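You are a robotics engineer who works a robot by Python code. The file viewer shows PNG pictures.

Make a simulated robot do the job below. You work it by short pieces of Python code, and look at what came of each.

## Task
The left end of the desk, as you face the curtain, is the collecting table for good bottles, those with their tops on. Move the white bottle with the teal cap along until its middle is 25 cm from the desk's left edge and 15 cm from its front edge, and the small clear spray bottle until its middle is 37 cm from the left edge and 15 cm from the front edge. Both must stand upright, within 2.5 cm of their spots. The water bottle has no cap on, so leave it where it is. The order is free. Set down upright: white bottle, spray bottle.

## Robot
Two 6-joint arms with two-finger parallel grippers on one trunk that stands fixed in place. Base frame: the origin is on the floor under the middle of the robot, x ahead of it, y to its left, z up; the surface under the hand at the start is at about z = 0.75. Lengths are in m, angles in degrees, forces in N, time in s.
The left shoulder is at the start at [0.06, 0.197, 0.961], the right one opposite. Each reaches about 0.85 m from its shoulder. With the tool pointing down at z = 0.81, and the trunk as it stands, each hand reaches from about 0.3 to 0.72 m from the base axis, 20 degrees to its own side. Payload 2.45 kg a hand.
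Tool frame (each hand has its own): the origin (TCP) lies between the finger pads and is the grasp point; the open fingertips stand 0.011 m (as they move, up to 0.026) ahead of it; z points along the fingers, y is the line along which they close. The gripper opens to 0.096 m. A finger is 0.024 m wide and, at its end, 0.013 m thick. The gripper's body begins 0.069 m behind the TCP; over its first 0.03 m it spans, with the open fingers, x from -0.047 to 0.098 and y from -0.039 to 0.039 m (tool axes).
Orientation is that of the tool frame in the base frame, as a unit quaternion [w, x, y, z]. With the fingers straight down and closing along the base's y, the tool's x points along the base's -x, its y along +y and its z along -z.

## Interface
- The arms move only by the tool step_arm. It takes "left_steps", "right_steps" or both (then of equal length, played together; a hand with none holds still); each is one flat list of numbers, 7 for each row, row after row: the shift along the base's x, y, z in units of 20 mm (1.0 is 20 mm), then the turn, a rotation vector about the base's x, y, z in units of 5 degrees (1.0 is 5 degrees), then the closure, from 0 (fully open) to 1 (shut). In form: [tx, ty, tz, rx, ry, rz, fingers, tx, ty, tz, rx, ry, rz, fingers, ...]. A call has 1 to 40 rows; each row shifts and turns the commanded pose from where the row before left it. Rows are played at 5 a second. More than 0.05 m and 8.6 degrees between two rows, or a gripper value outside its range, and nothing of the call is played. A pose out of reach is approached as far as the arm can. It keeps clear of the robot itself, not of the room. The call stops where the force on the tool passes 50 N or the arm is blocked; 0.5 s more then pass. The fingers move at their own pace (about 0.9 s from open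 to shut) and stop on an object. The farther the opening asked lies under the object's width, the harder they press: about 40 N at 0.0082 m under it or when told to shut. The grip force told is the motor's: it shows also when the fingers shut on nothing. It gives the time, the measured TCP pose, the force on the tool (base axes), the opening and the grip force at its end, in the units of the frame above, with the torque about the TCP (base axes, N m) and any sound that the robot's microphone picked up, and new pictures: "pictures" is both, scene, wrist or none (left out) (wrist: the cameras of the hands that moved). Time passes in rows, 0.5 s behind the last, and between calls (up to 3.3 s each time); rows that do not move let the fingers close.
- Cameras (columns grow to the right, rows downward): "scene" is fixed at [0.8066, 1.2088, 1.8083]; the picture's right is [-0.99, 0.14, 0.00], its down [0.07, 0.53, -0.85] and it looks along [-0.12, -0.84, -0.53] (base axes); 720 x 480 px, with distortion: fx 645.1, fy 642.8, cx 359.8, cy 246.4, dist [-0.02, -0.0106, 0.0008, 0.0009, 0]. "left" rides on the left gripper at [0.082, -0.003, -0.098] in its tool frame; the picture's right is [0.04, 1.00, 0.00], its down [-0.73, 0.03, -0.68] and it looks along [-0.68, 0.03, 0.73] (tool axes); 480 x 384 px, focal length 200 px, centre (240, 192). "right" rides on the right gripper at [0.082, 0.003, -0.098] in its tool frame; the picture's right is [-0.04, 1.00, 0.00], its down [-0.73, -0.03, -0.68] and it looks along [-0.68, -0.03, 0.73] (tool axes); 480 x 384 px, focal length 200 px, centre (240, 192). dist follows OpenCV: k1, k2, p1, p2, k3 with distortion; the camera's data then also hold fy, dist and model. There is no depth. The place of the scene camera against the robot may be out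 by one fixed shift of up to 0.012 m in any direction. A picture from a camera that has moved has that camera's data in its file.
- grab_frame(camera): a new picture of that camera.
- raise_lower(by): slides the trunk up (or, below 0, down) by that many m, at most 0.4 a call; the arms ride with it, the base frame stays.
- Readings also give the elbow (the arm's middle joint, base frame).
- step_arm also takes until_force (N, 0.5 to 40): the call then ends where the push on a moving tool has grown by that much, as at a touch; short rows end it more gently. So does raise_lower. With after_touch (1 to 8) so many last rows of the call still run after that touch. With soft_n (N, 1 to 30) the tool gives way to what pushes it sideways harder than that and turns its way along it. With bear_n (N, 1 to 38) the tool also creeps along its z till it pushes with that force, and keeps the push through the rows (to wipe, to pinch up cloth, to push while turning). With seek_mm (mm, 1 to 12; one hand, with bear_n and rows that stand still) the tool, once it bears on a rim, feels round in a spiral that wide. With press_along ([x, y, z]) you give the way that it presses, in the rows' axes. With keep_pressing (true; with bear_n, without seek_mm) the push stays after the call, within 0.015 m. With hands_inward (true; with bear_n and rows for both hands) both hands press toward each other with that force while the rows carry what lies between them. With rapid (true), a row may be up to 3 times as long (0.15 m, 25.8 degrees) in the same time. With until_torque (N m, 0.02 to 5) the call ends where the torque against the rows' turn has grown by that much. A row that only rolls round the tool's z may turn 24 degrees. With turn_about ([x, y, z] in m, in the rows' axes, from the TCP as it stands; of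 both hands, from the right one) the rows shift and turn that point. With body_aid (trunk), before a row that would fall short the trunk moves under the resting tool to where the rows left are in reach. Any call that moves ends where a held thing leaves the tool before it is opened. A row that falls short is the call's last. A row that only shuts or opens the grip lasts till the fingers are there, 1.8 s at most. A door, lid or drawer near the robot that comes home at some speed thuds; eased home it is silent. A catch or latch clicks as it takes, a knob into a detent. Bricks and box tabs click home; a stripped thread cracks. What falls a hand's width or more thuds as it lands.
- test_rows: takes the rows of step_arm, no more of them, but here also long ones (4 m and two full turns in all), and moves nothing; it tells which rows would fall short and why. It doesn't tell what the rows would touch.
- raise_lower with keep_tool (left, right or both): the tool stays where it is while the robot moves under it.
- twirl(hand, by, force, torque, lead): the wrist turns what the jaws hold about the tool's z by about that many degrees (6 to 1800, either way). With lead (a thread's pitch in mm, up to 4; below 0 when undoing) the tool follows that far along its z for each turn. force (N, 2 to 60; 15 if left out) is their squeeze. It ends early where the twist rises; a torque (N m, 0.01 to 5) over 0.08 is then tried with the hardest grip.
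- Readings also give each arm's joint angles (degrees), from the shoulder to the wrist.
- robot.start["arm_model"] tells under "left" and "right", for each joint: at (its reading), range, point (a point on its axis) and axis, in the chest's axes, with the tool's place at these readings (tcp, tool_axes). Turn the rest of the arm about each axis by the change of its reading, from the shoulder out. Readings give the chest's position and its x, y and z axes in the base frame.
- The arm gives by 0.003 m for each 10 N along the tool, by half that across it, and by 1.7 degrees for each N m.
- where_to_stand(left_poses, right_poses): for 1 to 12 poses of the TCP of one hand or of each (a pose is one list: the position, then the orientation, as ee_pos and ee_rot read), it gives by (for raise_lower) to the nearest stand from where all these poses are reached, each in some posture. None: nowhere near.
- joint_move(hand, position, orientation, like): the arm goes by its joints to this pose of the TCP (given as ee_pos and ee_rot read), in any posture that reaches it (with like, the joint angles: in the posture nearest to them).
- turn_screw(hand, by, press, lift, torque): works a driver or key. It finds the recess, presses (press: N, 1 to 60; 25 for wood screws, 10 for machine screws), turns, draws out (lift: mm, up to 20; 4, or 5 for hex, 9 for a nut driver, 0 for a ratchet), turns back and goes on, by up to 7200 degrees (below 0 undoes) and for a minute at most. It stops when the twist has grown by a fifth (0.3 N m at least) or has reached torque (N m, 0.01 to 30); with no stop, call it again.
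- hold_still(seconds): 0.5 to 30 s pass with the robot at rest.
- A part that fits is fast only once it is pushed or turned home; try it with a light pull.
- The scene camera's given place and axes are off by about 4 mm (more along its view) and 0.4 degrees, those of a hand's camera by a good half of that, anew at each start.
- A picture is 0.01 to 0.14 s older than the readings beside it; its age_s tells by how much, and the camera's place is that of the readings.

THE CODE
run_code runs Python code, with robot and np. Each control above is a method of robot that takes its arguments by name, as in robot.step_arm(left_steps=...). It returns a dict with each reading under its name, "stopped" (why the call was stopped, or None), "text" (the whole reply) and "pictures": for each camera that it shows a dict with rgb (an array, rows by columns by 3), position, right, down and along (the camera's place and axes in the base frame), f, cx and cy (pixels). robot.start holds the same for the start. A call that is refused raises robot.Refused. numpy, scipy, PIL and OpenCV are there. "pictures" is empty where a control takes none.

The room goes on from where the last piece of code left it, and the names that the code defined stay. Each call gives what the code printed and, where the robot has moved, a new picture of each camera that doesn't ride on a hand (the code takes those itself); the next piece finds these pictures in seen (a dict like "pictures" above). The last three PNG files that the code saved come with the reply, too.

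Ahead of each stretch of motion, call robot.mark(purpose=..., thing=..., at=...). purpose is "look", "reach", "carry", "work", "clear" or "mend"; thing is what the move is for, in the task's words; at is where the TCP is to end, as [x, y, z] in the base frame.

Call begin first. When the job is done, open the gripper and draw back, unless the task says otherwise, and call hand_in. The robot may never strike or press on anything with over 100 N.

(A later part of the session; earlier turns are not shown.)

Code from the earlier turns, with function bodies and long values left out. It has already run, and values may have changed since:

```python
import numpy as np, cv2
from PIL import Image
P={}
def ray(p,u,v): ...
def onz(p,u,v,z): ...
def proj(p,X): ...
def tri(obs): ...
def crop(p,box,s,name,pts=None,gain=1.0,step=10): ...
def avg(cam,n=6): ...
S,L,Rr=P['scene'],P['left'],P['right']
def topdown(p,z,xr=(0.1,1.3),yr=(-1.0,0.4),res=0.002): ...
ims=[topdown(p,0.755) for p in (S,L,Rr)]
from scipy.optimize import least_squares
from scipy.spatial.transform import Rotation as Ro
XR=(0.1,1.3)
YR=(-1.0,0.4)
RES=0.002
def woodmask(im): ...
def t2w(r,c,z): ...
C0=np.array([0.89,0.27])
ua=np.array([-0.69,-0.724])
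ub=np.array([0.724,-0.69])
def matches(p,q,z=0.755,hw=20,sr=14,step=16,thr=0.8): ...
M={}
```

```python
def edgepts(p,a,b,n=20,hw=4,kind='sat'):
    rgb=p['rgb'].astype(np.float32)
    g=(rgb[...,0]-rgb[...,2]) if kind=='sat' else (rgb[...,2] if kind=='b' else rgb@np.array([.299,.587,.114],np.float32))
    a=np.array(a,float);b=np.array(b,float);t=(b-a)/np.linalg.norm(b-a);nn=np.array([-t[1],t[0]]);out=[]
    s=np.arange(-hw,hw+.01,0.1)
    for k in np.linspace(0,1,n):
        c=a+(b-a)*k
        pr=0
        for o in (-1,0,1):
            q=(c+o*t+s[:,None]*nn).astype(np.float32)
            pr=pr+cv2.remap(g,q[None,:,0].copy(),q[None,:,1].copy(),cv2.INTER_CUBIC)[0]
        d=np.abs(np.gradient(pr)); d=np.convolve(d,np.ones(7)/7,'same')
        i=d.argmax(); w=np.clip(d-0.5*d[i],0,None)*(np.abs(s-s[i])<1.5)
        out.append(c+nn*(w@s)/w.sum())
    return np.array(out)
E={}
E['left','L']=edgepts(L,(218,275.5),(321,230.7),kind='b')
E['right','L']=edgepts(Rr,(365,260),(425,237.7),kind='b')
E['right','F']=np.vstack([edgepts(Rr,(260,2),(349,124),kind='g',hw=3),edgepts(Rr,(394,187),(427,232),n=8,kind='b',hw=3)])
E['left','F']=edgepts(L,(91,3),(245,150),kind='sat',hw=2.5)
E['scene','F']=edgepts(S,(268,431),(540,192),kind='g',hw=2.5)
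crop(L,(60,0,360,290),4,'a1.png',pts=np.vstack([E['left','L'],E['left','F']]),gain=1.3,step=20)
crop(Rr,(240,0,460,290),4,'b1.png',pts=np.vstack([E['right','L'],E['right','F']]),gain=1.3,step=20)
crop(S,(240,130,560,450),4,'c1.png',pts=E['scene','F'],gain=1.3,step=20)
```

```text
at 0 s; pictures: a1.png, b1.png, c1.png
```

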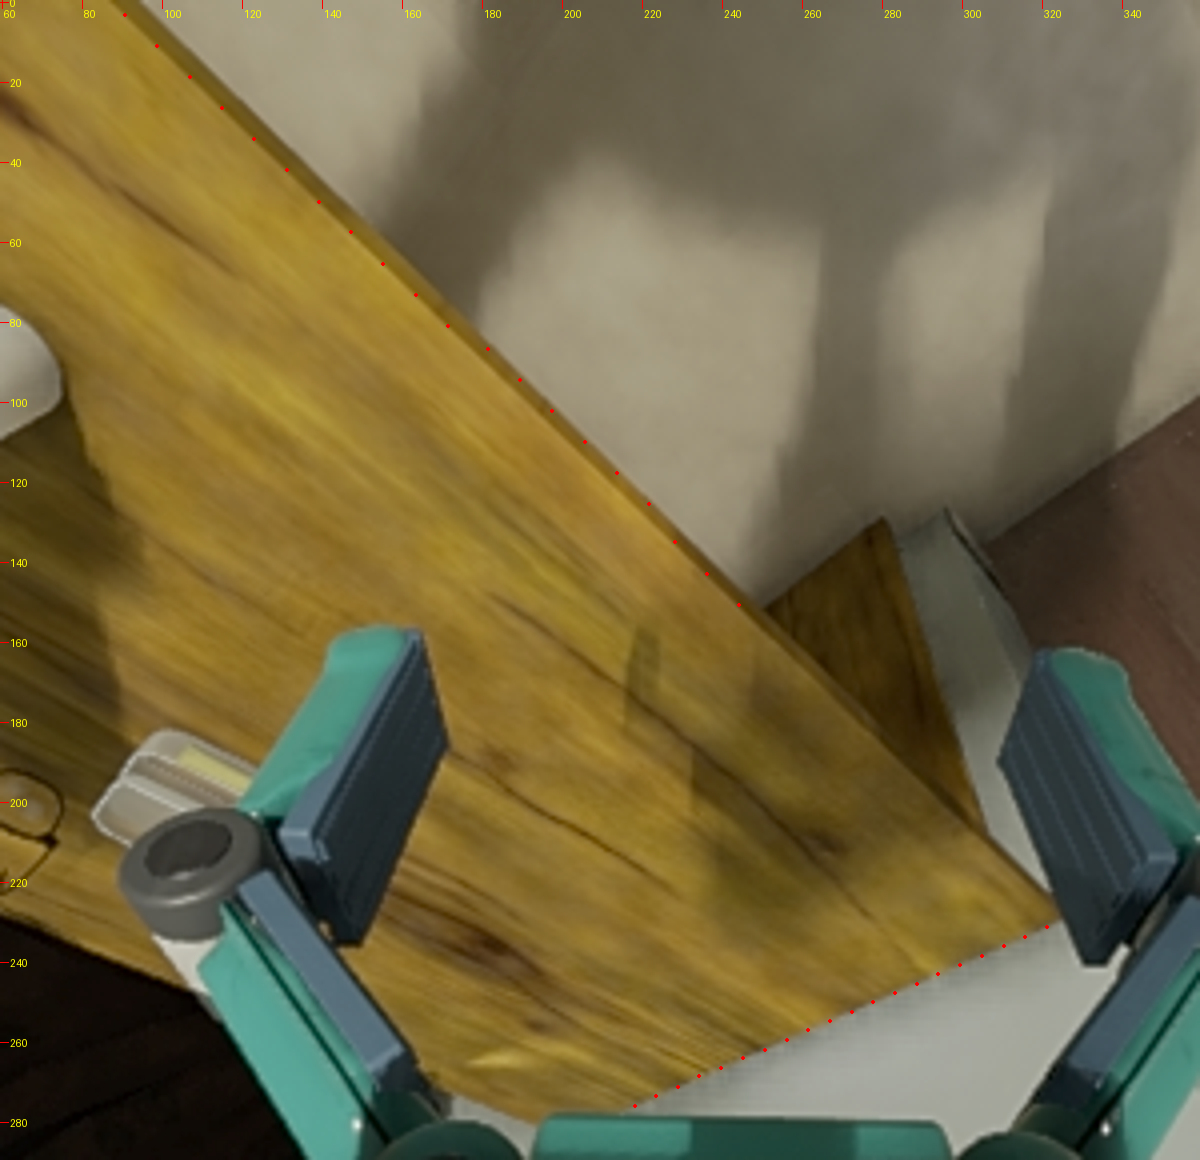

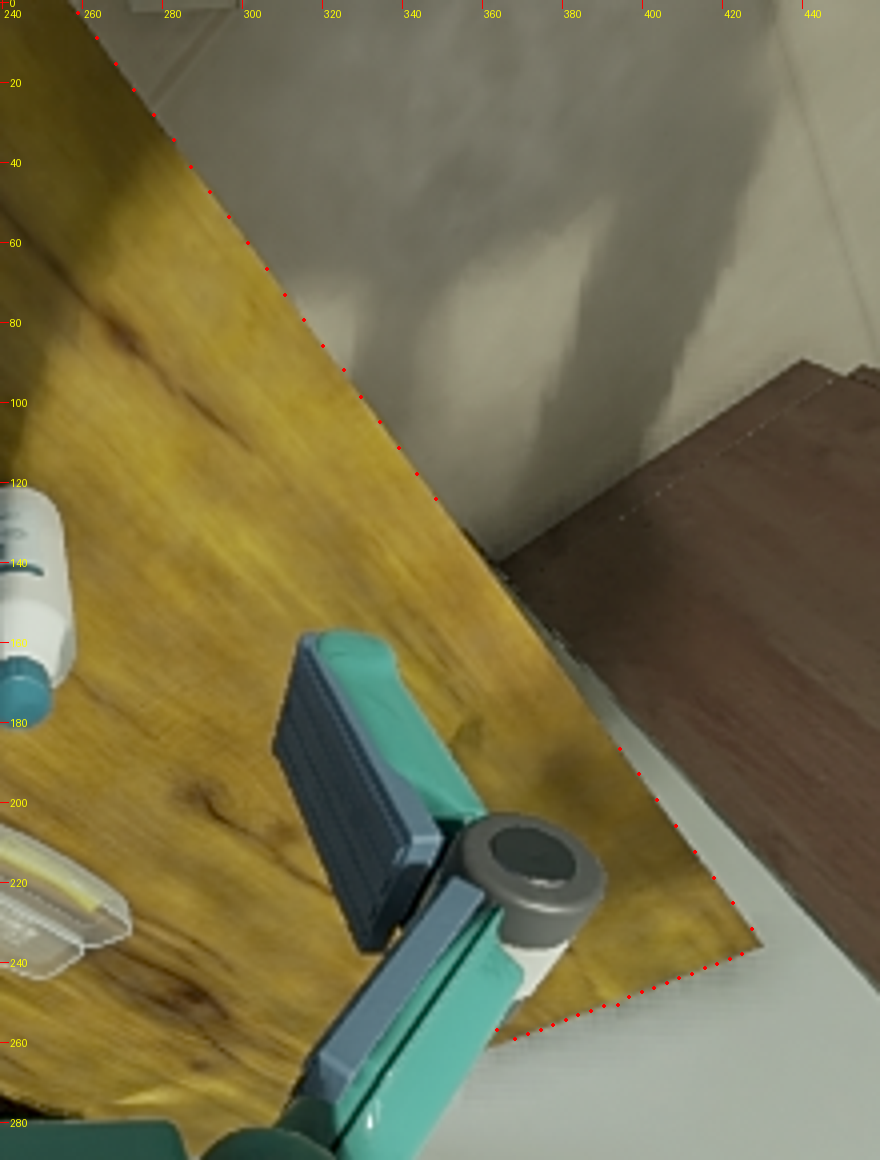

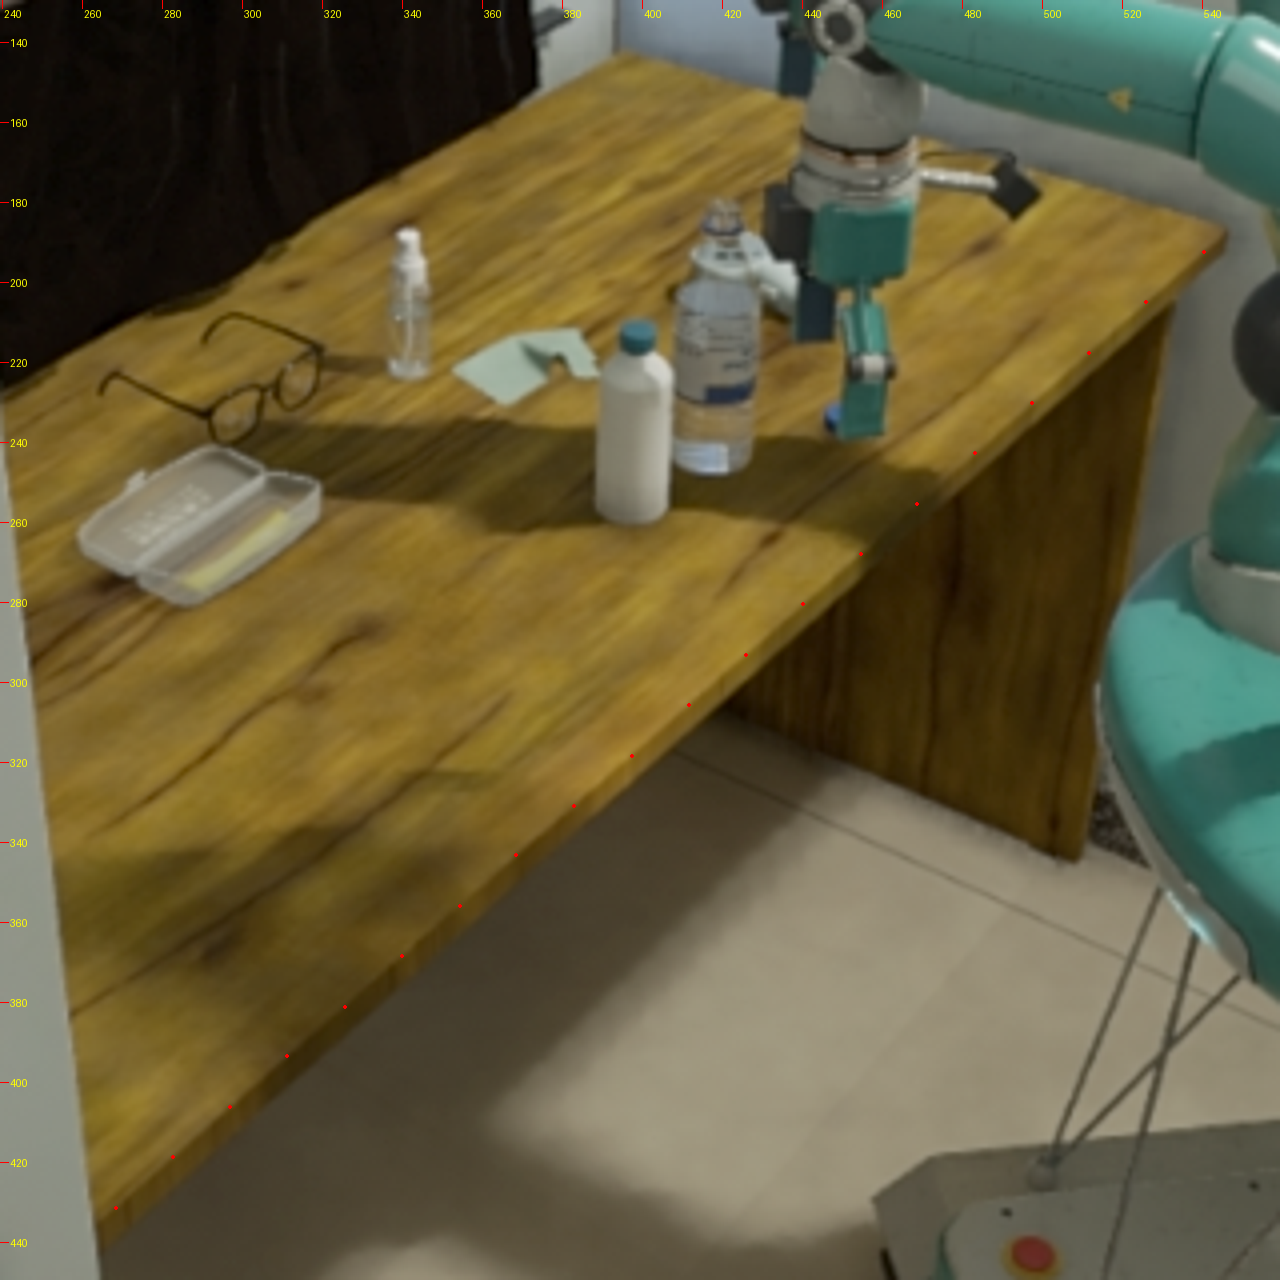

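```python
E['left','F']=E['left','F'][:11]; E['right','L']=E['right','L'][1:]
def adj(p,x):
    # x: camera-frame rotation (3) and shift (3)
    B=np.stack([p['right'],p['down'],p['along']],1).astype(float)
    U,_,Vt=np.linalg.svd(B);B=U@Vt
    B2=B@Ro.from_rotvec(x[:3]).as_matrix()
    q=dict(p);q['right'],q['down'],q['along']=B2.T;q['position']=np.array(p['position'])+B@x[3:6];return q
def rays(p,uv):
    uv=np.atleast_2d(np.array(uv,float))
    if 'dist' in p:
        K=np.array([[p['f'],0,p['cx']],[0,p['fy'],p['cy']],[0,0,1]])
        xy=cv2.undistortPoints(uv[:,None,:].copy(),K,np.array(p['dist']))[:,0]
    else: xy=(uv-[p['cx'],p['cy']])/p['f']
    return xy[:,:1]*p['right']+xy[:,1:]*p['down']+p['along']
def onzs(p,uv,z):
    d=rays(p,uv);return p['position']+d*((z-p['position'][2])/d[:,2:])
for c in ('left','right'): P[c]['cx']=239.5;P[c]['cy']=191.5
names=['scene','left','right']
sig=np.r_[[np.radians(.3)]*3,[.007]*3,[np.radians(.2)]*3,[.0022]*3,[np.radians(.2)]*3,[.0022]*3]
def res(x):
    Q={n:adj(P[n],x[6*i:6*i+6]) for i,n in enumerate(names)}
    z=x[18];C=x[19:21];th=x[21]
    ua=np.array([np.cos(th),np.sin(th)]);ub=np.array([-ua[1],ua[0]])
    r=[x[:18]/sig,[(z-0.75)/0.02]]
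    for (a,b),ms in M.items():
        W=onzs(Q[a],[m[0] for m in ms],z)
        r.append(((proj(Q[b],W)-np.array([m[1] for m in ms]))/0.5).ravel())
    for (a,k),uv in E.items():
        W=onzs(Q[a],uv,z);n=ua if k=='L' else ub
        d=(W[:,:2]-C)@n; W2=W.copy();W2[:,:2]-=d[:,None]*n
        r.append(np.sign(d)*np.linalg.norm(proj(Q[a],W2)-uv,axis=1)/(2 if a=='scene' else 1))
    return np.concatenate(r)
x0=np.r_[np.zeros(18),0.755,0.89,0.27,np.arctan2(-.724,-.69)]
sol=least_squares(res,x0,loss='soft_l1',x_scale=0.003)
x=sol.x;cov=np.linalg.inv(sol.jac.T@sol.jac)
print(x[:18].reshape(3,6)*[57.3,57.3,57.3,1000,1000,1000],x[18:21],np.degrees(x[21]),np.sqrt(np.diag(cov))[18:],np.std(sol.fun))
CAL={n:x[6*i:6*i+6] for i,n in enumerate(names)}
Q={n:adj(P[n],CAL[n]) for n in names}
ZT=x[18];C0=x[19:21];ua=np.array([np.cos(x[21]),np.sin(x[21])]);ub=np.array([-ua[1],ua[0]])
TW=C0+.25*ua+.15*ub;TS=C0+.37*ua+.15*ub
print('targets',TW,TS,ua,ub)
S,L,Rr=Q['scene'],Q['left'],Q['right']
print('cap top',tri([(S,399.2,212.3),(Rr,244,175)]))
print('water top',tri([(S,420.3,182),(Rr,187.5,156)]))
print('cloth corner',tri([(S,365.7,231),(Rr,177.5,161.5)]))
z=ZT
print('white base',onz(S,397.5,255.5,z),onz(Rr,243,132,z),onz(L,55,89,z))
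print('spray base',onz(S,341.7,221.3,z))
print('right front corner',(onz(S,546,187.5,z)[:2]-C0)@np.c_[ua,ub],'back right',(onz(S,395,142.5,z)[:2]-C0)@np.c_[ua,ub])
print('left tcp',proj(S,np.array(robot.start['left_ee_pos'])+[0,0.055,-0.011]))
```

```text
[[-0.3259 -0.1217 -0.1485 -4.6617  1.0503  1.8213]
 [ 0.0334 -0.2412 -0.0954  0.3165  1.0403 -0.2183]
 [ 0.1429 -0.0228 -0.1865 -0.2301 -1.2291 -0.1456]] [0.7502 0.8984 0.2738] -135.03372133684755 [0.0026 0.0036 0.0032 0.0029] 0.40213563540101127
targets [ 0.8276 -0.009 ] [ 0.7426 -0.0938] [-0.7075 -0.7067] [ 0.7067 -0.7075]
cap top (array([ 0.4847, -0.3734,  0.9034]), [0.0005243057253158059, 0.000524305725315612])
water top (array([ 0.4108, -0.4397,  0.9613]), [0.0010041499258358895, 0.0010041499258358552])
cloth corner (array([ 0.5571, -0.5365,  0.7494]), [0.000282260116164058, 0.0002822601161640392])
white base [ 0.4829 -0.3805  0.7502] [ 0.4854 -0.3736  0.7502] [ 0.4866 -0.3855  0.7502]
spray base [ 0.6261 -0.606   0.7502]
right front corner [1.45   0.0008] back right [1.4538 0.6621]
left tcp [[455.0897 239.4177]]
at 0 s; pictures: none, as the robot has not moved
```

```python
def profile(p,c,pts):
    # pixel -> (sideways offset, height) in the vertical plane through c facing the camera
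    c=np.array(c);n=c-p['position'][:2];n/=np.linalg.norm(n);t=np.array([n[1],-n[0]]);o=[]
    for u,v in pts:
        O,d=ray(p,u,v);s=(c-O[:2])@n/(d[:2]@n);X=O+s*d;o.append([(X[:2]-c)@t,X[2]-ZT])
    return np.array(o)
WB=np.array([0.485,-0.375]);SB=np.array([0.626,-0.606]);WA=np.array([0.411,-0.440])
print(profile(S,SB,[(336.6,221.3),(347,221.3),(336.8,210),(347.2,210),(337,203),(347,203),(337.8,195),(346.2,195),(338.8,188),(344.6,188)]))
print(profile(S,WB,[(388.4,255),(406.6,255),(389.3,224),(408,224),(394.6,216),(403.6,216),(394.6,212),(403.8,212)]))
def rings(c,prof,z0=None):
    z0=ZT if z0 is None else z0
    a=np.linspace(0,2*np.pi,28,endpoint=False)
    return np.vstack([np.c_[c[0]+r*np.cos(a),c[1]+r*np.sin(a),np.full(28,z0+h)] for r,h in prof])
WP=[(0.0265,0.003),(0.0265,0.113),(0.013,0.137),(0.013,0.153)]
crop(Rr,(215,110,275,190),10,'a2.png',pts=proj(Rr,rings(WB,WP)))
crop(L,(0,60,90,170),8,'b2.png',pts=proj(L,np.vstack([rings(WB,WP),rings(SB,[(0.016,0.002)])])))
crop(S,(420,100,520,250),7,'c2.png',gain=1.5)
# left hand camera housing seen from the scene camera, in tool axes
tp=np.array(robot.start['left_ee_pos'])
for u,v in [(493.5,184),(500,177),(493,168),(486,175),(431,178),(431,197),(467,183),(466,198)]:
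    O,d=ray(S,u,v);X=O+d*(tp[1]-O[1])/d[1];print((u,v),'tool x,z',tp[0]-X[0],tp[2]-X[2])
for nm,uv,z in [('glasses hinge',(320,216.5),0.785),('glasses rim',(312,231.5),0.75),('case',(319,250),0.765),('case',(286,280.5),0.75),('case',(319,258),0.75)]: print(nm,onz(S,*uv,z))
print('cabinet',onz(L,376,89,0),onz(L,480,143,0),onz(L,306,135,0),'wall end',onz(L,296,127,0))
```

```text
[[-0.0167  0.0003]
 [ 0.0172 -0.0003]
 [-0.0153  0.0425]
 [ 0.0182  0.042 ]
 [-0.0142  0.0683]
 [ 0.0178  0.0677]
 [-0.0112  0.0972]
 [ 0.0155  0.0968]
 [-0.0076  0.1222]
 [ 0.0107  0.1219]]
[[-0.0262  0.0043]
 [ 0.0279  0.0068]
 [-0.0263  0.1119]
 [ 0.0277  0.1141]
 [-0.0118  0.1392]
 [ 0.014   0.1402]
 [-0.0122  0.1524]
 [ 0.0141  0.1534]]
(493.5, 184) tool x,z 0.09383935337853011 -0.09339669670423656
(500, 177) tool x,z 0.10684995701056671 -0.1099300883462433
(493, 168) tool x,z 0.0881499910269608 -0.1330891244762138
(486, 175) tool x,z 0.07403182850584916 -0.11691087887325602
(431, 178) tool x,z -0.04995618120264844 -0.11745381835471225
(431, 197) tool x,z -0.04707576372134509 -0.07027049987758316
(467, 183) tool x,z 0.03247924730749324 -0.09987194007313072
(466, 198) tool x,z 0.033637292450784784 -0.062163815504101105
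glasses hinge [ 0.6976 -0.586   0.785 ]
glasses rim [ 0.7267 -0.5544  0.75  ]
case [ 0.7148 -0.4189  0.765 ]
case [ 0.8187 -0.2947  0.75  ]
case [ 0.717  -0.3981  0.75  ]
cabinet [0.6537 0.6974 0.    ] [0.9395 1.5186 0.    ] [0.9325 0.3952 0.    ] wall end [0.8831 0.3208 0.    ]
at 0 s; pictures: a2.png, b2.png, c2.png
```

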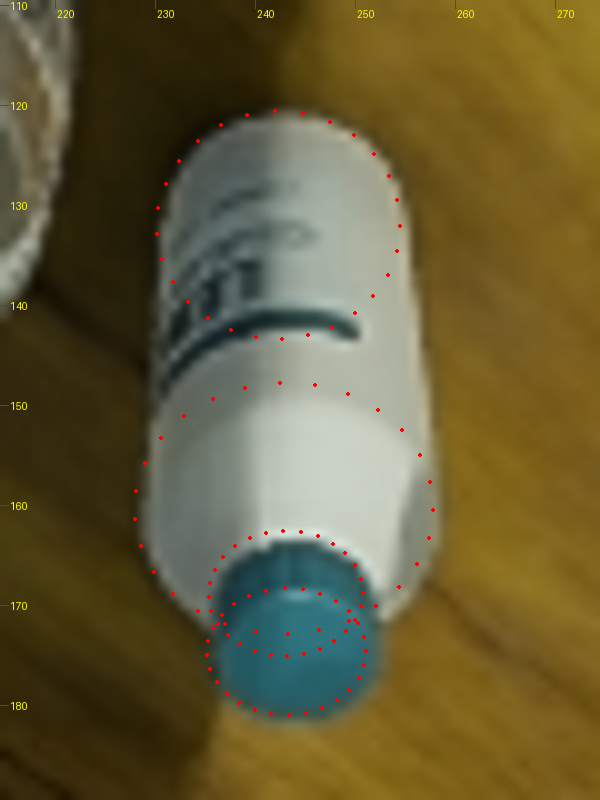

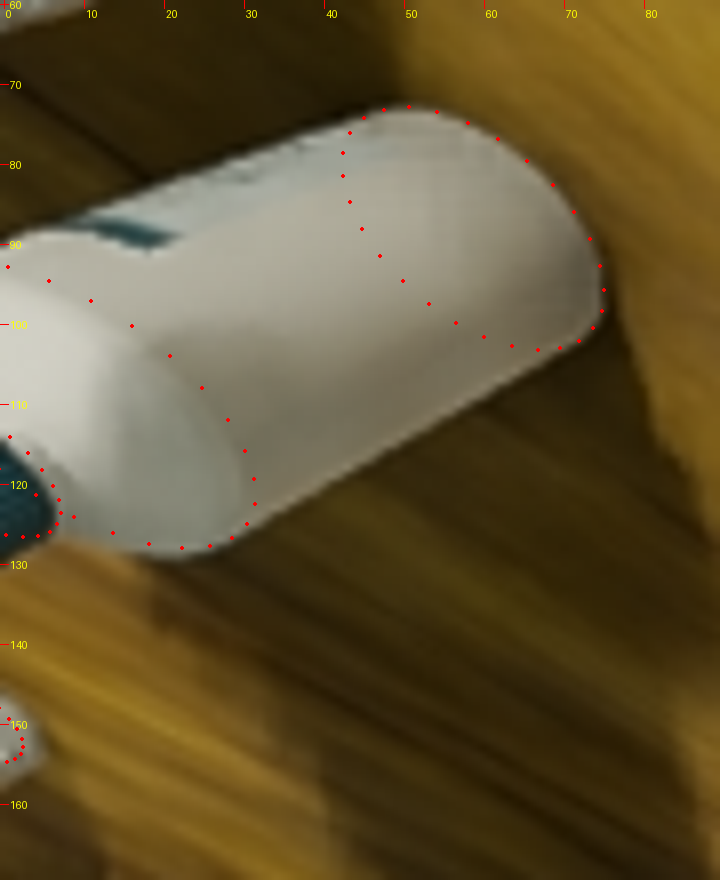

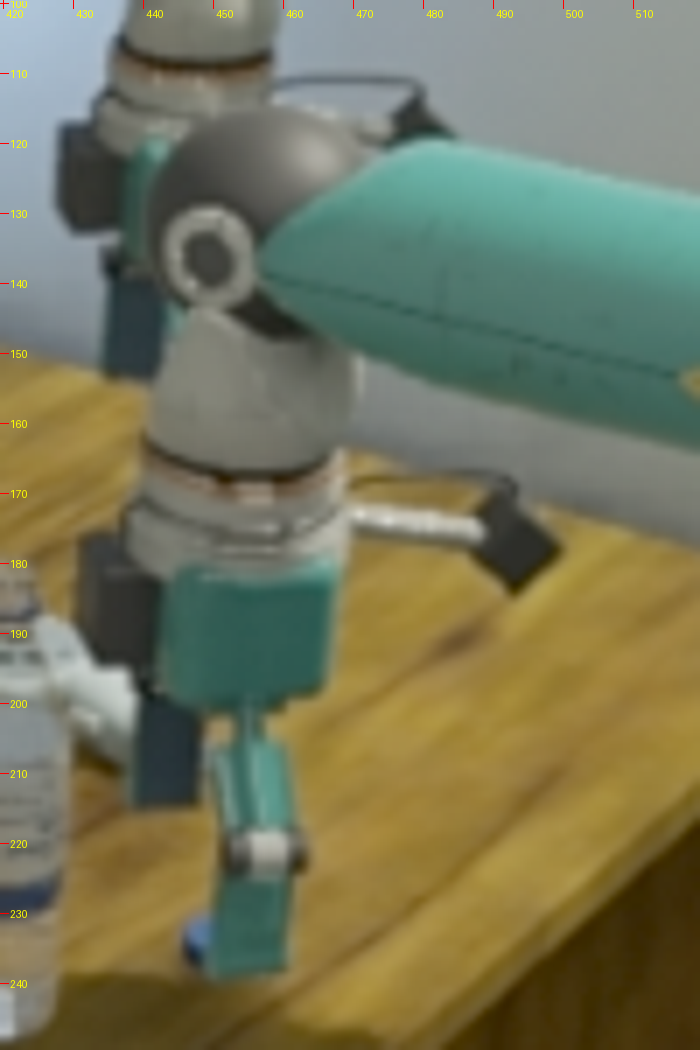

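```python
WB=np.array([0.4853,-0.3742]);SB=np.array([0.625,-0.604])
AM=robot.start['arm_model'];CH=np.array(robot.start['chest position'])
IDX=[0,1,3,4,5,6]
def fk(h,q,ch=None,full=False):
    ch=CH if ch is None else ch
    m=AM[h];R=np.eye(3);t=np.zeros(3);pts=[]
    for i in range(7):
        p=np.array(m['point'][i]);pts.append(R@p+t+ch)
        a=np.array(m['axis'][i])
        if np.linalg.norm(a)==0: continue
        Ri=Ro.from_rotvec(a/np.linalg.norm(a)*np.radians(q[i]-m['at'][i])).as_matrix()
        t=t+R@(p-Ri@p);R=R@Ri
    T=R@np.array(m['tcp'])+t+ch;A=Ro.from_matrix(R@np.array(m['tool_axes']).T)
    return (T,A,np.array(pts)) if full else (T,A)
def ik(h,pos,rot,q0,ch=None):
    def f(x):
        q=np.zeros(7);q[IDX]=x;T,A=fk(h,q,ch)
        return np.r_[(T-pos)*1000,np.degrees((A*rot.inv()).as_rotvec())*3,(x-np.array(q0)[IDX])*1e-3]
    s=least_squares(f,np.array(q0,float)[IDX],method='lm');q=np.zeros(7);q[IDX]=s.x
    return q,np.linalg.norm(s.fun[:6])
DOWN=Ro.from_quat([0,1,0,0])
def ori(yaw,pitch): return Ro.from_euler('z',yaw,degrees=True)*Ro.from_euler('y',-(90-pitch),degrees=True)*DOWN
def wxyz(r): x=r.as_quat();return [float(x[3]),*map(float,x[:3])]
def rq(q): return Ro.from_quat([q[1],q[2],q[3],q[0]])
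print(ori(0,25).as_matrix())
np.set_printoptions(precision=1,suppress=True)
for pitch in [15,20,25,30,33]:
    print('pitch',pitch)
    for yaw in [-45,-55,-65]:
        print('  grasp',yaw,*ik('left',np.r_[WB,0.84],ori(yaw,pitch),[-55,60,0,55,0,-25,20]))
    for yaw in [-5,-15,-25,-35]:
        print('  place',yaw,*ik('left',np.r_[TW,0.84],ori(yaw,pitch),[-15,75,0,30,0,-15,20]))
for pitch in [45,50,55]:
    print('R pitch',pitch)
    for yaw in [-5,-15,-25,-35]:
        print('  grasp',yaw,*ik('right',np.r_[SB,0.81],ori(yaw,pitch),[40,60,0,45,0,20,0]))
    for yaw in [0,10,20]:
        print('  place',yaw,*ik('right',np.r_[TS,0.81],ori(yaw,pitch),[-10,60,0,45,0,20,0]))
np.set_printoptions(precision=4,suppress=True)
```

```text
[[-0.4226  0.      0.9063]
 [ 0.      1.      0.    ]
 [-0.9063  0.     -0.4226]]
pitch 15
  grasp -45 [-53.6  75.    0.   85.2  19.2 -42.6 -23.2] 3.5424440054362265e-05
  grasp -55 [-49.1  73.7   0.   86.2  -0.9 -39.  -12.9] 2.406997316322044e-05
  grasp -65 [-44.7  73.5   0.   84.3 -23.4 -36.1   0.4] 1.6653934506444058e-05
  place -5 [-15.5  78.4   0.   52.   34.3 -28.2 -47.3] 0.00010281487938778187
  place -15 [-12.   76.1   0.   54.4   8.1 -21.4 -27. ] 6.52840865478215e-05
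  place -25 [ -8.6  75.9   0.   52.  -32.2 -17.6   7.4] 3.168842829687641e-05
  place -35 [ -5.4  78.3   0.   44.  -78.  -21.3  48.4] 0.0002038353605651239
pitch 20
  grasp -45 [-54.   73.4   0.   84.1  24.3 -35.5 -27.7] 4.957272867031016e-05
  grasp -55 [-49.7  72.2   0.   85.    2.1 -31.4 -15. ] 2.9027753501792596e-05
  grasp -65 [-45.5  72.    0.   83.1 -24.1 -28.6   2. ] 1.4587006592711914e-05
  place -5 [-16.   77.6   0.   49.7  48.7 -23.3 -61. ] 0.00018455913237843774
  place -15 [-12.6  75.4   0.   52.2  21.2 -14.5 -39.5] 0.00015001112157285278
  place -25 [ -9.3  75.3   0.   49.7 -41.3 -10.   17. ] 0.00012090142552567535
  place -35 [ -6.2  77.8   0.   41.5 -98.7 -17.8  69.4] 0.00036177258060963893
pitch 25
  grasp -45 [-54.2  72.2   0.   82.2  31.9 -28.5 -34.8] 8.03392085427251e-05
  grasp -55 [-50.2  71.    0.   83.1   6.6 -23.5 -18.8] 4.49015317474561e-05
  grasp -65 [-46.2  70.9   0.   81.2 -26.3 -20.7   5. ] 1.8004575937320732e-05
  place -5 [-16.4  77.6   0.   46.   70.6 -20.  -82.4] 0.00034207822058362233
  place -15 [-13.2  75.3   0.   48.5  55.4  -8.9 -73.2] 0.0006072037240865731
  place -25 [-10.1  75.4   0.   46.  -99.7  -4.   75.8] 0.001642008196806885
  place -35 [  -7.1   78.4    0.    36.9 -126.9  -18.1   97.9] 0.0004717091333649521
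pitch 30
  grasp -45 [-54.4  71.5   0.   79.5  44.4 -22.1 -46.9] 0.0001506959930935856
  grasp -55 [-50.7  70.3   0.   80.4  15.2 -15.6 -26.8] 9.749960916122305e-05
  grasp -65 [-47.   70.3   0.   78.6 -32.5 -12.7  12. ] 5.554373187969847e-05
  place -5 [ -16.8   78.7    0.    40.1   98.5  -20.4 -110. ] 0.0005054034236287359
  place -15 [ -13.8   76.3    0.    43.   654.8   10.2 -672.3] 0.005418119230849544
  place -25 [ -10.8   76.5    0.    40.2 -712.7    9.9  689.1] 0.0036075927638946816
  place -35 [  -8.    80.7    0.    28.9 -151.4  -23.8  122.6] 0.0004147398908779505
pitch 33
  grasp -45 [-54.5  71.3   0.   77.5  56.  -18.9 -58.2] 0.00023210198486763354
  grasp -55 [-50.9  70.2   0.   78.3  26.2 -11.  -37.5] 0.00020292965588318936
  grasp -65 [-47.4  70.2   0.   76.6 -43.3  -8.   23.1] 0.00017832171935669832
  place -5 [ -17.    80.1    0.    35.   114.5  -23.1 -126.1] 0.0005444242733645418
  place -15 [ -14.1   77.5    0.    38.4 -224.7  -14.9  207.2] 0.0010598599156189828
  place -25 [ -11.3   78.     0.    35.   179.   -16.2 -202.4] 0.0006323707979074001
  place -35 [  -8.6   85.     0.    17.8  197.7  -31.7 -226.1] 0.0007264484612637027
R pitch 45
  grasp -5 [ 41.9  47.1   0.   62.6  34.3  26.  -70.4] 0.00013184156779997658
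  grasp -15 [ 39.6  44.9   0.   68.8  26.2  15.1 -55. ] 0.00016535326791766616
  grasp -25 [ 36.9  44.    0.   72.4 -13.9   8.1  -7. ] 3.702618138503052e-05
  grasp -35 [ 34.1  44.2   0.   73.7 -68.3  11.9  55.5] 0.0003856669018841384
  place 0 [-10.7  59.1   0.   74.9 -85.8  21.7  78.8] 0.000291277780653816
  place 10 [  -7.9   57.7    0.    75.7  103.   -13.2 -118.7] 0.0006035440361945093
  place 20 [  -5.2   57.4    0.    74.3  327.7    8.1 -352.1] 0.002409990330858486
R pitch 50
  grasp -5 [ 40.7  48.5   0.   57.3  20.1  31.2 -56.2] 7.27143487226785e-05
  grasp -15 [ 38.6  46.2   0.   63.4   9.   22.3 -37.6] 6.057596814346843e-05
  grasp -25 [ 36.2  45.3   0.   66.9 -14.5  17.3  -6.2] 2.4544907726959934e-05
  grasp -35 [ 33.7  45.4   0.   68.1 -42.6  18.5  30. ] 0.0001363585081685015
  place 0 [-10.9  60.1   0.   69.5 -64.2  24.9  57.5] 0.00018224327831779178
  place 10 [ -8.4  58.9   0.   70.3 -50.3  18.9  34.9] 0.00015825463583265362
  place 20 [ -6.   58.6   0.   68.9 -24.   17.    0.1] 4.660086348376012e-05
R pitch 55
  grasp -5 [ 39.5  50.7   0.   50.6  10.2  38.4 -46.5] 4.075976250625406e-05
  grasp -15 [ 37.6  48.3   0.   56.7   0.5  30.9 -29.2] 2.6855741594960787e-05
  grasp -25 [ 35.5  47.3   0.   60.2 -14.4  26.9  -6.3] 1.4639137100559055e-05
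  grasp -35 [ 33.3  47.4   0.   61.4 -31.   27.2  18.4] 6.1030194371742934e-05
  place 0 [-11.   61.8   0.   63.1 -48.6  30.9  41.9] 0.00010176963913382966
  place 10 [ -8.9  60.7   0.   63.8 -37.   26.9  21.8] 7.115748364449772e-05
  place 20 [ -6.8  60.6   0.   62.5 -21.   26.4  -2.7] 2.220074559066016e-05
at 0 s; pictures: none, as the robot has not moved
```

```python
RG=ori(-58,20);G=np.r_[WB,0.84];zt=RG.apply([0,0,1])
PRE=G-0.085*zt
q0=np.array(robot.start['left_joint angles'])
q1,e=ik('left',PRE,RG,[-50,70,0,90,0,-30,-10]);print(PRE,q1,e)
for s in np.linspace(0,1,11):
    T,A,pts=fk('left',q0+(q1-q0)*s,full=True)
    print(round(s,1),T,A.apply([0,0,1]),'to white',round(np.linalg.norm(T[:2]-WB),3),'to R hand',round(np.linalg.norm(T-robot.start['right_ee_pos']),3))
print(robot.where_to_stand(left_poses=[[*map(float,PRE),*wxyz(RG)],[*map(float,G),*wxyz(RG)],[*map(float,TW),0.84,*wxyz(ori(-12,20))]],
  right_poses=[[*map(float,SB),0.81,*wxyz(ori(-12,50))],[*map(float,TS),0.81,*wxyz(ori(10,50))]]))
```

```text
[ 0.443  -0.3065  0.8691] [-47.82    59.128    0.     107.4361  -4.8881 -40.1038 -11.6278] 9.802383561320892e-06
0.0 [ 0.4369 -0.0312  1.0655] [ 0.0029 -0.0033 -1.    ] to white 0.346 to R hand 0.353
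0.1 [ 0.4544 -0.0752  1.0319] [ 0.0785 -0.1015 -0.9917] to white 0.301 to R hand 0.316
0.2 [ 0.4668 -0.1178  1.0011] [ 0.1449 -0.2041 -0.9682] to white 0.257 to R hand 0.285
0.3 [ 0.4746 -0.1579  0.9733] [ 0.2031 -0.3073 -0.9297] to white 0.217 to R hand 0.26
0.4 [ 0.4782 -0.1945  0.9487] [ 0.2544 -0.4074 -0.8771] to white 0.18 to R hand 0.243
0.5 [ 0.4783 -0.2269  0.9273] [ 0.3006 -0.5012 -0.8115] to white 0.147 to R hand 0.231
0.6 [ 0.4753 -0.2544  0.9093] [ 0.3432 -0.5859 -0.7342] to white 0.12 to R hand 0.225
0.7 [ 0.4699 -0.2763  0.8946] [ 0.3836 -0.6592 -0.6468] to white 0.099 to R hand 0.222
0.8 [ 0.4625 -0.2924  0.883 ] [ 0.4227 -0.7194 -0.5512] to white 0.085 to R hand 0.221
0.9 [ 0.4534 -0.3025  0.8746] [ 0.4609 -0.7655 -0.449 ] to white 0.078 to R hand 0.221
1.0 [ 0.443  -0.3065  0.8691] [ 0.498  -0.7969 -0.342 ] to white 0.08 to R hand 0.221
{'stopped': None, 'text': 'by: None', 'by': None, 'pictures': {}}
at 0 s; pictures: scene
```

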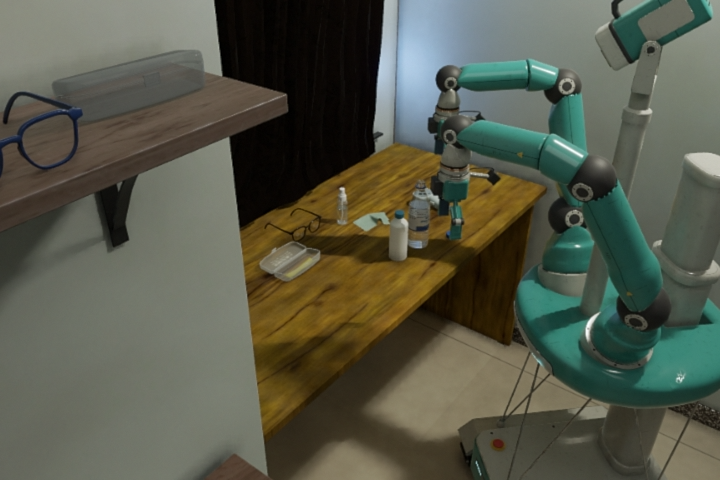

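```python
def pose(p,r): return [*map(float,p),*wxyz(r)]
for nm,h,p,r in [('pre','left',PRE,RG),('g','left',G,RG),('tw','left',np.r_[TW,.84],ori(-12,20)),('tw15','left',np.r_[TW,.84],ori(-15,15)),('tw25','left',np.r_[TW,.84],ori(-15,25)),('sb','right',np.r_[SB,.81],ori(-12,50)),('ts','right',np.r_[TS,.81],ori(10,50))]:
    print(nm,robot.where_to_stand(**{h+'_poses':[pose(p,r)]})['text'])
```

```text
pre by: None
g by: None
tw by: 0.0
tw15 by: 0.0
tw25 by: None
sb by: 0.0
ts by: 0.0
at 0 s; pictures: scene
```

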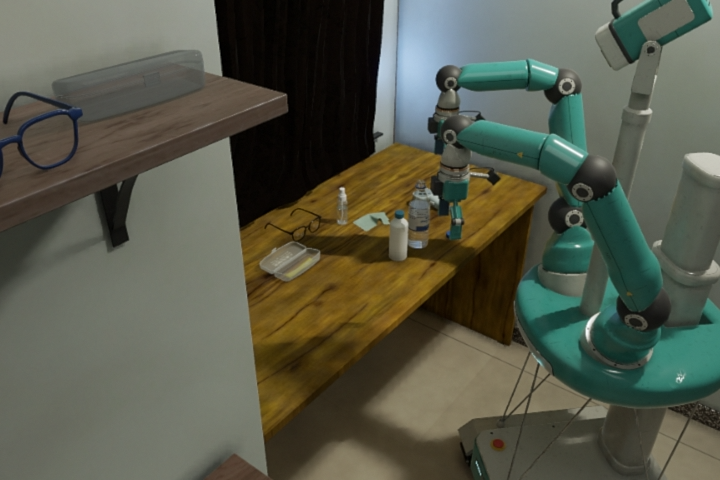

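```python
def rows_from(p0,r0,wps):
    out=[];p=np.array(p0,float);r=r0
    for P_,R_,g in wps:
        out+= [*map(float,(np.array(P_)-p)/0.02),*map(float,np.degrees((R_*r.inv()).as_rotvec())/5),float(g)]
        p=np.array(P_,float);r=R_
    return out
st=robot.start
pL,rL=np.array(st['left_ee_pos']),rq(st['left_ee_rot'])
pR,rR=np.array(st['right_ee_pos']),rq(st['right_ee_rot'])
wps=[(*fk('left',q0+(q1-q0)*s),0) for s in np.linspace(0,1,21)[1:]]+[(G,RG,0)]
print(robot.test_rows(left_steps=rows_from(pL,rL,wps))['text'])
print(robot.test_rows(left_steps=rows_from(pL,rL,[(PRE,RG,0),(G,RG,0)]))['text'])
print(robot.test_rows(left_steps=rows_from(pL,rL,[(np.r_[TW,.84],ori(-15,25),0)]))['text'])
for pitch in (15,20,25,30,35):
    print(pitch,[(yaw,robot.where_to_stand(left_poses=[pose(G,ori(yaw,pitch))])['by']) for yaw in (-45,-55,-65,-75,-85)])
```

```text
left hand would fall short: row 8, 9, 10, 11, 12, 13, 14, 15, 16, 17, 18, 19, 20, 21 (row 8: the arm would meet the robot's body; short by 0.018 m and 4.0 degrees; no clear posture reaches the last pose from here; with body_aid the robot looks for a place from which the rows are in reach)
left hand would fall short: row 1, 2 (row 1: the arm would meet the robot's body; short by 0.152 m and 39.0 degrees; no clear posture reaches the last pose from here; with body_aid the robot looks for a place from which the rows are in reach)
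every row is in reach
15 [(-45, None), (-55, None), (-65, None), (-75, None), (-85, None)]
20 [(-45, None), (-55, None), (-65, None), (-75, None), (-85, None)]
25 [(-45, None), (-55, None), (-65, None), (-75, None), (-85, None)]
30 [(-45, None), (-55, None), (-65, None), (-75, None), (-85, None)]
35 [(-45, None), (-55, None), (-65, None), (-75, None), (-85, None)]
at 0 s; pictures: scene
```

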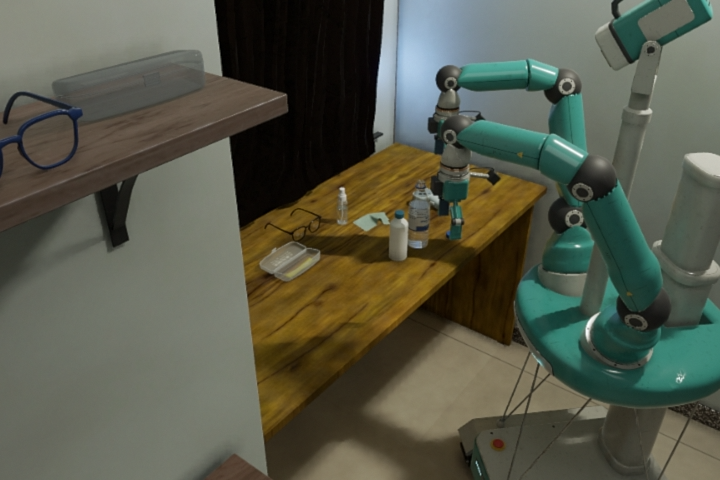

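```python
for u,v in [(592,310),(635,115),(650,50),(700,160),(685,280)]:
    O,d=ray(S,u,v);print((u,v),O+d*(0-O[1])/d[1])
for s in (0.3,0.35,0.4,1): print(s,q0+(q1-q0)*s,fk('left',q0+(q1-q0)*s,full=True)[2][[3,5]])
away=(np.array([0.45,-0.65,1.1]),ori(-20,70),0)
print(robot.test_rows(left_steps=rows_from(pL,rL,[(pL,rL,0)]+wps),right_steps=rows_from(pR,rR,[away]*(len(wps)+1)))['text'])
for j1 in (-30,-35,-40,-45,-50,-55):
    o=[]
    for j2 in (40,50,60,70,80):
        T,A=fk('left',[j1,j2,0,60,-15,45,0]);t=robot.test_rows(left_steps=rows_from(pL,rL,[(T,A,0)]))['text'];o.append('ok' if t.startswith('every') else t[35:70])
    print(j1,o)
```

```text
(592, 310) [0.0518 0.     0.7935]
(635, 115) [0.0618 0.     1.3166]
(650, 50) [0.0624 0.     1.4542]
(700, 160) [-0.122  0.     1.202]
(685, 280) [-0.183   0.      0.8653]
0.3 [-42.906   40.8384   0.      81.7908 -11.9664  50.5489  26.4717] [[ 0.2397  0.1185  1.235 ]
 [ 0.4296 -0.0898  1.1793]]
0.35 [-43.257   42.1448   0.      83.6226 -11.4608  44.0737  23.7503] [[ 0.2424  0.1122  1.2313]
 [ 0.426  -0.0973  1.1611]]
0.4 [-43.608   43.4512   0.      85.4544 -10.9552  37.5985  21.0289] [[ 0.245   0.1059  1.2275]
 [ 0.4218 -0.1042  1.143 ]]
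1 [-47.82    59.128    0.     107.4361  -4.8881 -40.1038 -11.6278] [[ 0.2649  0.0325  1.1719]
 [ 0.3326 -0.1299  0.9448]]
left hand would fall short: row 9, 10, 11, 12, 13, 14, 15, 16, 17, 18, 19, 20, 21, 22 (row 9: the arm would meet the robot's body; short by 0.018 m and 4.0 degrees; no clear posture reaches the last pose from here; with body_aid the robot looks for a place from which the rows are in reach)
right hand would fall short: row 1, 2, 3, 4, 5, 6, 7, 8, 9, 10, 11, 12, 13, 14, 15, 16, 17, 18, 19, 20, 21, 22 (row 1: the arm is stretched; short by 0.013 m and 1.0 degrees; the last pose is in reach with the trunk moved by 0.15 m; with body_aid the robot looks for a place from which the rows are in reach)
-30 ['ok', 'ok', 'ok', 'ok', 'row 1: the arm would meet the robot']
-35 ['ok', 'ok', 'ok', 'row 1: the arm would meet the robot', 'row 1: the arm would meet the robot']
-40 ['ok', 'row 1: the arm would meet the robot', 'row 1: the arm would meet the robot', 'row 1: the arm would meet the robot', 'row 1: the arm would meet the robot']
-45 ['row 1: the arm would meet the robot', 'row 1: the arm would meet the robot', 'row 1: the arm would meet the robot', 'row 1: the arm would meet the robot', 'row 1: the arm would meet the robot']
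-50 ['row 1: the arm would meet the robot', 'row 1: the arm would meet the robot', 'row 1: the arm would meet the robot', 'row 1: the arm would meet the robot', 'row 1: the arm would meet the robot']
-55 ['row 1: the arm would meet the robot', 'row 1: the arm would meet the robot', 'row 1: the arm would meet the robot', 'row 1: the arm would meet the robot', 'row 1: the arm would meet the robot']
at 0 s; pictures: scene
```

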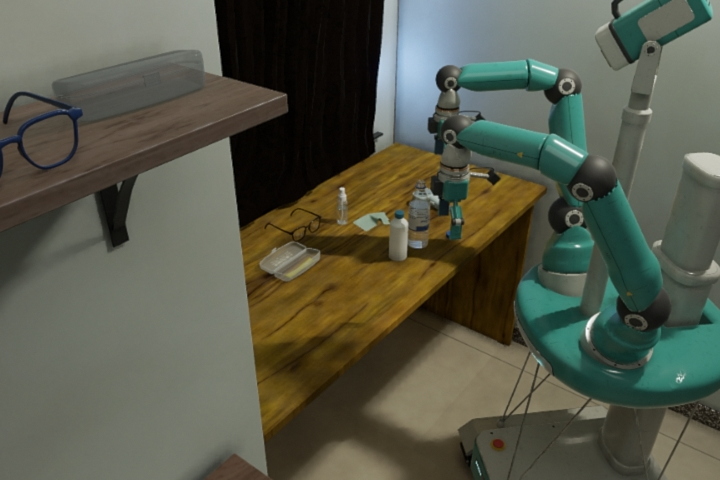

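```python
from scipy.spatial.transform import Slerp
def box(x,y,z,n=(5,5,5)):
    return np.array(np.meshgrid(np.linspace(*x,n[0]),np.linspace(*y,n[1]),np.linspace(*z,n[2]))).reshape(3,-1).T
def handpts(w):
    tip=0.011+0.015*np.sqrt(max(0,1-(w/0.096)**2));h=w/2;P_=[]
    for s in (1,-1):
        P_.append(box((-.012,.012),(s*h,s*(h+.014)),(tip-.04,tip),(3,3,7)))
        P_.append(box((-.016,.016),(s*(h+.004),s*(h+.026)),(tip-.055,tip-.033),(3,3,3)))
        for k in np.linspace(0,1,5):
            c=(h+.015)*(1-k)+.028*k;P_.append(box((-.012,.012),(s*(c-.01),s*(c+.01)),((tip-.045)*(1-k)-.072*k,)*2,(3,3,1)))
    P_.append(box((-.047,.035),(-.04,.04),(-.12,-.069),(9,9,4)))
    P_.append(box((-.04,.04),(-.04,.04),(-.26,-.12),(4,4,8)))
    P_.append(box((.07,.108),(-.022,.022),(-.133,-.093),(4,4,4)))
    return np.vstack(P_)
def cyld(X,c,r,z0,z1):
    a=np.linalg.norm(X[:,:2]-c,axis=1)-r;b=np.maximum(z0-X[:,2],X[:,2]-z1)
    return np.where((a<0)&(b<0),np.maximum(a,b),np.hypot(np.maximum(a,0),np.maximum(b,0)))
SH={'water':[(.033,0,.165),(.025,.165,.185),(.017,.185,.213)],'white':[(.027,0,.12),(.02,.12,.135),(.013,.135,.154)],'spray':[(.017,0,.075),(.013,.075,.1),(.009,.1,.125)]}
def objd(X,nm,c): return np.min([cyld(X,c,r,ZT+a,ZT+b) for r,a,b in SH[nm]],axis=0).min()
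def check(wps,q,objs,ch=None,every=1):
    for i,(p,r,g) in enumerate(wps):
        q,e=ik('right',p,r,q,ch);pts=fk('right',q,ch,True)[2]
        X=r.apply(handpts(0.096*(1-g)))+p
        F=pts[4]+np.linspace(0,1,12)[:,None]*(pts[5]-pts[4])
        if i%every==0 or i==len(wps)-1:
            print(i,np.round(p,3),np.round(q[IDX]).astype(int),'e%.1f'%e,'desk %.3f'%(X[:,2].min()-ZT),' '.join('%s %.3f/%.2f'%(n,objd(X,n,c),objd(F,n,c)-.045) for n,c in objs.items()))
    return q
def bez(ps,s):
    ps=[np.array(p,float) for p in ps]
    while len(ps)>1: ps=[a*(1-s)+b*s for a,b in zip(ps[:-1],ps[1:])]
    return ps[0]
def ease(s): s=np.clip(s,0,1);return s*s*(3-2*s)
def maxrow(rows):
    a=np.array(rows).reshape(-1,7);return np.linalg.norm(a[:,:3],axis=1).max()*.02,np.linalg.norm(a[:,3:6],axis=1).max()*5,len(a)
qR=np.array(st['right_joint angles'])
for pitch,yaw,yaw2 in [(25,-52,0)]:
    RG=ori(yaw,pitch);hd=np.array([np.cos(np.radians(yaw)),np.sin(np.radians(yaw)),0])
    PRE=G-0.065*hd+[0,0,0.05]
    n=18;sl=Slerp([0,1],Ro.concatenate([rR,RG]))
    w1=[(bez([pR,pR+[0.03,0.08,-0.01],PRE-0.04*hd+[0,0,0.07],PRE],ease(s)),sl(ease(s)),0.2*s) for s in np.linspace(0,1,n+1)[1:]]
    w2=[(PRE+(G-PRE)*ease(s),RG,0.2) for s in np.linspace(0,1,7)[1:]]
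    T=np.r_[TW,.84]
    w3=[(bez([G,G+[0,0,.07],T+[0,0,.07],T],s),ori(yaw+(yaw2-yaw)*ease(s),pitch),0.44) for s in np.linspace(0,1,17)[1:]]
    check(w1+w2+w3,qR,{'water':WA,'white':WB})
    print(maxrow(rows_from(pR,rR,w1+w2+w3)),robot.test_rows(right_steps=rows_from(pR,rR,w1+w2+w3))['text'])
```

```text
0 [ 0.367 -0.375  1.063] [ 10  -2  93 -20  85  -8] e0.0 desk 0.299 water 0.088/0.28 white 0.178/0.35
1 [ 0.369 -0.369  1.062] [  9  -3  95 -21  83  -6] e0.0 desk 0.296 water 0.088/0.28 white 0.176/0.35
2 [ 0.372 -0.36   1.06 ] [  7  -4  98 -22  80  -1] e0.0 desk 0.292 water 0.087/0.28 white 0.172/0.35
3 [ 0.377 -0.35   1.056] [  4  -6 102 -24  76   5] e0.0 desk 0.285 water 0.085/0.28 white 0.166/0.35
4 [ 0.382 -0.339  1.05 ] [  1  -7 106 -27  71  13] e0.0 desk 0.277 water 0.083/0.28 white 0.159/0.34
5 [ 0.388 -0.329  1.041] [ -2  -8 111 -32  65  22] e0.0 desk 0.265 water 0.080/0.28 white 0.151/0.34
6 [ 0.395 -0.32   1.029] [ -5  -9 117 -39  60  34] e0.0 desk 0.252 water 0.076/0.28 white 0.140/0.33
7 [ 0.401 -0.313  1.015] [ -8  -9 122 -48  55  48] e0.0 desk 0.237 water 0.071/0.27 white 0.128/0.32
8 [ 0.408 -0.308  0.999] [-10  -7 128 -58  52  64] e0.0 desk 0.220 water 0.066/0.26 white 0.115/0.31
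9 [ 0.414 -0.305  0.982] [-11  -5 133 -71  50  81] e0.0 desk 0.203 water 0.062/0.25 white 0.101/0.29
10 [ 0.42  -0.305  0.964] [-12  -1 137 -83  51  99] e0.0 desk 0.186 water 0.060/0.25 white 0.087/0.28
11 [ 0.426 -0.307  0.947] [-12   4 141 -94  55 116] e0.0 desk 0.170 water 0.054/0.24 white 0.074/0.26
12 [ 0.431 -0.309  0.931] [ -12    9  143 -102   60  130] e0.0 desk 0.149 water 0.046/0.24 white 0.063/0.25
13 [ 0.436 -0.313  0.917] [ -11   15  144 -107   65  141] e0.0 desk 0.126 water 0.040/0.23 white 0.054/0.24
14 [ 0.44  -0.317  0.906] [ -10   19  144 -111   70  149] e0.0 desk 0.107 water 0.038/0.23 white 0.048/0.23
15 [ 0.443 -0.32   0.897] [  -9   23  144 -113   74  154] e0.0 desk 0.093 water 0.036/0.22 white 0.041/0.23
16 [ 0.445 -0.322  0.892] [  -9   26  144 -114   76  157] e0.0 desk 0.084 water 0.034/0.22 white 0.037/0.22
17 [ 0.445 -0.323  0.89 ] [  -8   26  144 -114   77  158] e0.0 desk 0.081 water 0.034/0.22 white 0.035/0.22
18 [ 0.448 -0.327  0.886] [  -7   27  143 -115   77  159] e0.0 desk 0.077 water 0.031/0.21 white 0.031/0.21
19 [ 0.456 -0.336  0.877] [  -5   29  142 -118   77  159] e0.0 desk 0.068 water 0.023/0.20 white 0.021/0.20
20 [ 0.465 -0.349  0.865] [  -1   31  140 -122   76  160] e0.0 desk 0.056 water 0.016/0.18 white 0.013/0.18
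21 [ 0.475 -0.361  0.853] [   2   33  138 -125   76  160] e0.0 desk 0.044 water 0.012/0.17 white 0.011/0.16
22 [ 0.482 -0.37   0.844] [   4   34  136 -127   75  160] e0.0 desk 0.035 water 0.005/0.15 white 0.011/0.15
23 [ 0.485 -0.374  0.84 ] [   5   35  136 -128   75  160] e0.0 desk 0.031 water 0.003/0.15 white 0.011/0.14
24 [ 0.489 -0.37   0.852] [   4   33  135 -127   74  158] e0.0 desk 0.043 water 0.019/0.15 white -0.006/0.15
25 [ 0.5   -0.359  0.863] [   2   32  134 -125   72  155] e0.0 desk 0.054 water 0.035/0.16 white -0.021/0.15
26 [ 0.517 -0.34   0.872] [  -1   32  132 -124   71  153] e0.0 desk 0.063 water 0.059/0.18 white -0.016/0.16
27 [ 0.539 -0.317  0.879] [  -4   33  129 -123   69  150] e0.0 desk 0.071 water 0.091/0.19 white 0.003/0.17
28 [ 0.565 -0.29   0.885] [  -7   34  125 -123   66  147] e0.0 desk 0.076 water 0.128/0.21 white 0.037/0.18
29 [ 0.594 -0.259  0.889] [  -9   37  120 -123   63  143] e0.0 desk 0.080 water 0.168/0.22 white 0.078/0.19
30 [ 0.625 -0.226  0.892] [ -11   40  114 -123   60  140] e0.0 desk 0.083 water 0.211/0.24 white 0.121/0.21
31 [ 0.656 -0.192  0.892] [ -13   43  107 -124   56  136] e0.0 desk 0.084 water 0.255/0.25 white 0.165/0.22
32 [ 0.688 -0.158  0.892] [ -14   47  100 -124   51  132] e0.0 desk 0.083 water 0.291/0.26 white 0.209/0.24
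33 [ 0.719 -0.125  0.889] [ -15   51   91 -123   46  128] e0.0 desk 0.080 water 0.318/0.27 white 0.242/0.25
34 [ 0.748 -0.094  0.885] [ -16   56   83 -122   41  123] e0.0 desk 0.076 water 0.339/0.28 white 0.268/0.25
35 [ 0.774 -0.066  0.879] [ -17   61   74 -120   36  118] e0.0 desk 0.071 water 0.354/0.28 white 0.288/0.26
36 [ 0.796 -0.043  0.872] [ -17   66   65 -117   32  112] e0.0 desk 0.063 water 0.368/0.29 white 0.300/0.26
37 [ 0.813 -0.025  0.863] [ -17   71   56 -113   28  105] e0.0 desk 0.054 water 0.380/0.29 white 0.308/0.26
38 [ 0.824 -0.013  0.852] [ -17   75   49 -109   26  100] e0.0 desk 0.043 water 0.388/0.30 white 0.313/0.25
39 [ 0.828 -0.009  0.84 ] [ -16   77   46 -108   25   99] e0.0 desk 0.031 water 0.391/0.29 white 0.313/0.25
(np.float64(0.0466840400961375), np.float64(6.765579009942911), 40) right hand would fall short: row 33, 34, 35, 36, 37, 38 (row 33: the arm would meet the other arm; short by 0.033 m and 3.0 degrees; the last pose is in reach with the trunk moved by 0.05 m; with body_aid the robot looks for a place from which the rows are in reach)
at 0 s; pictures: scene
```

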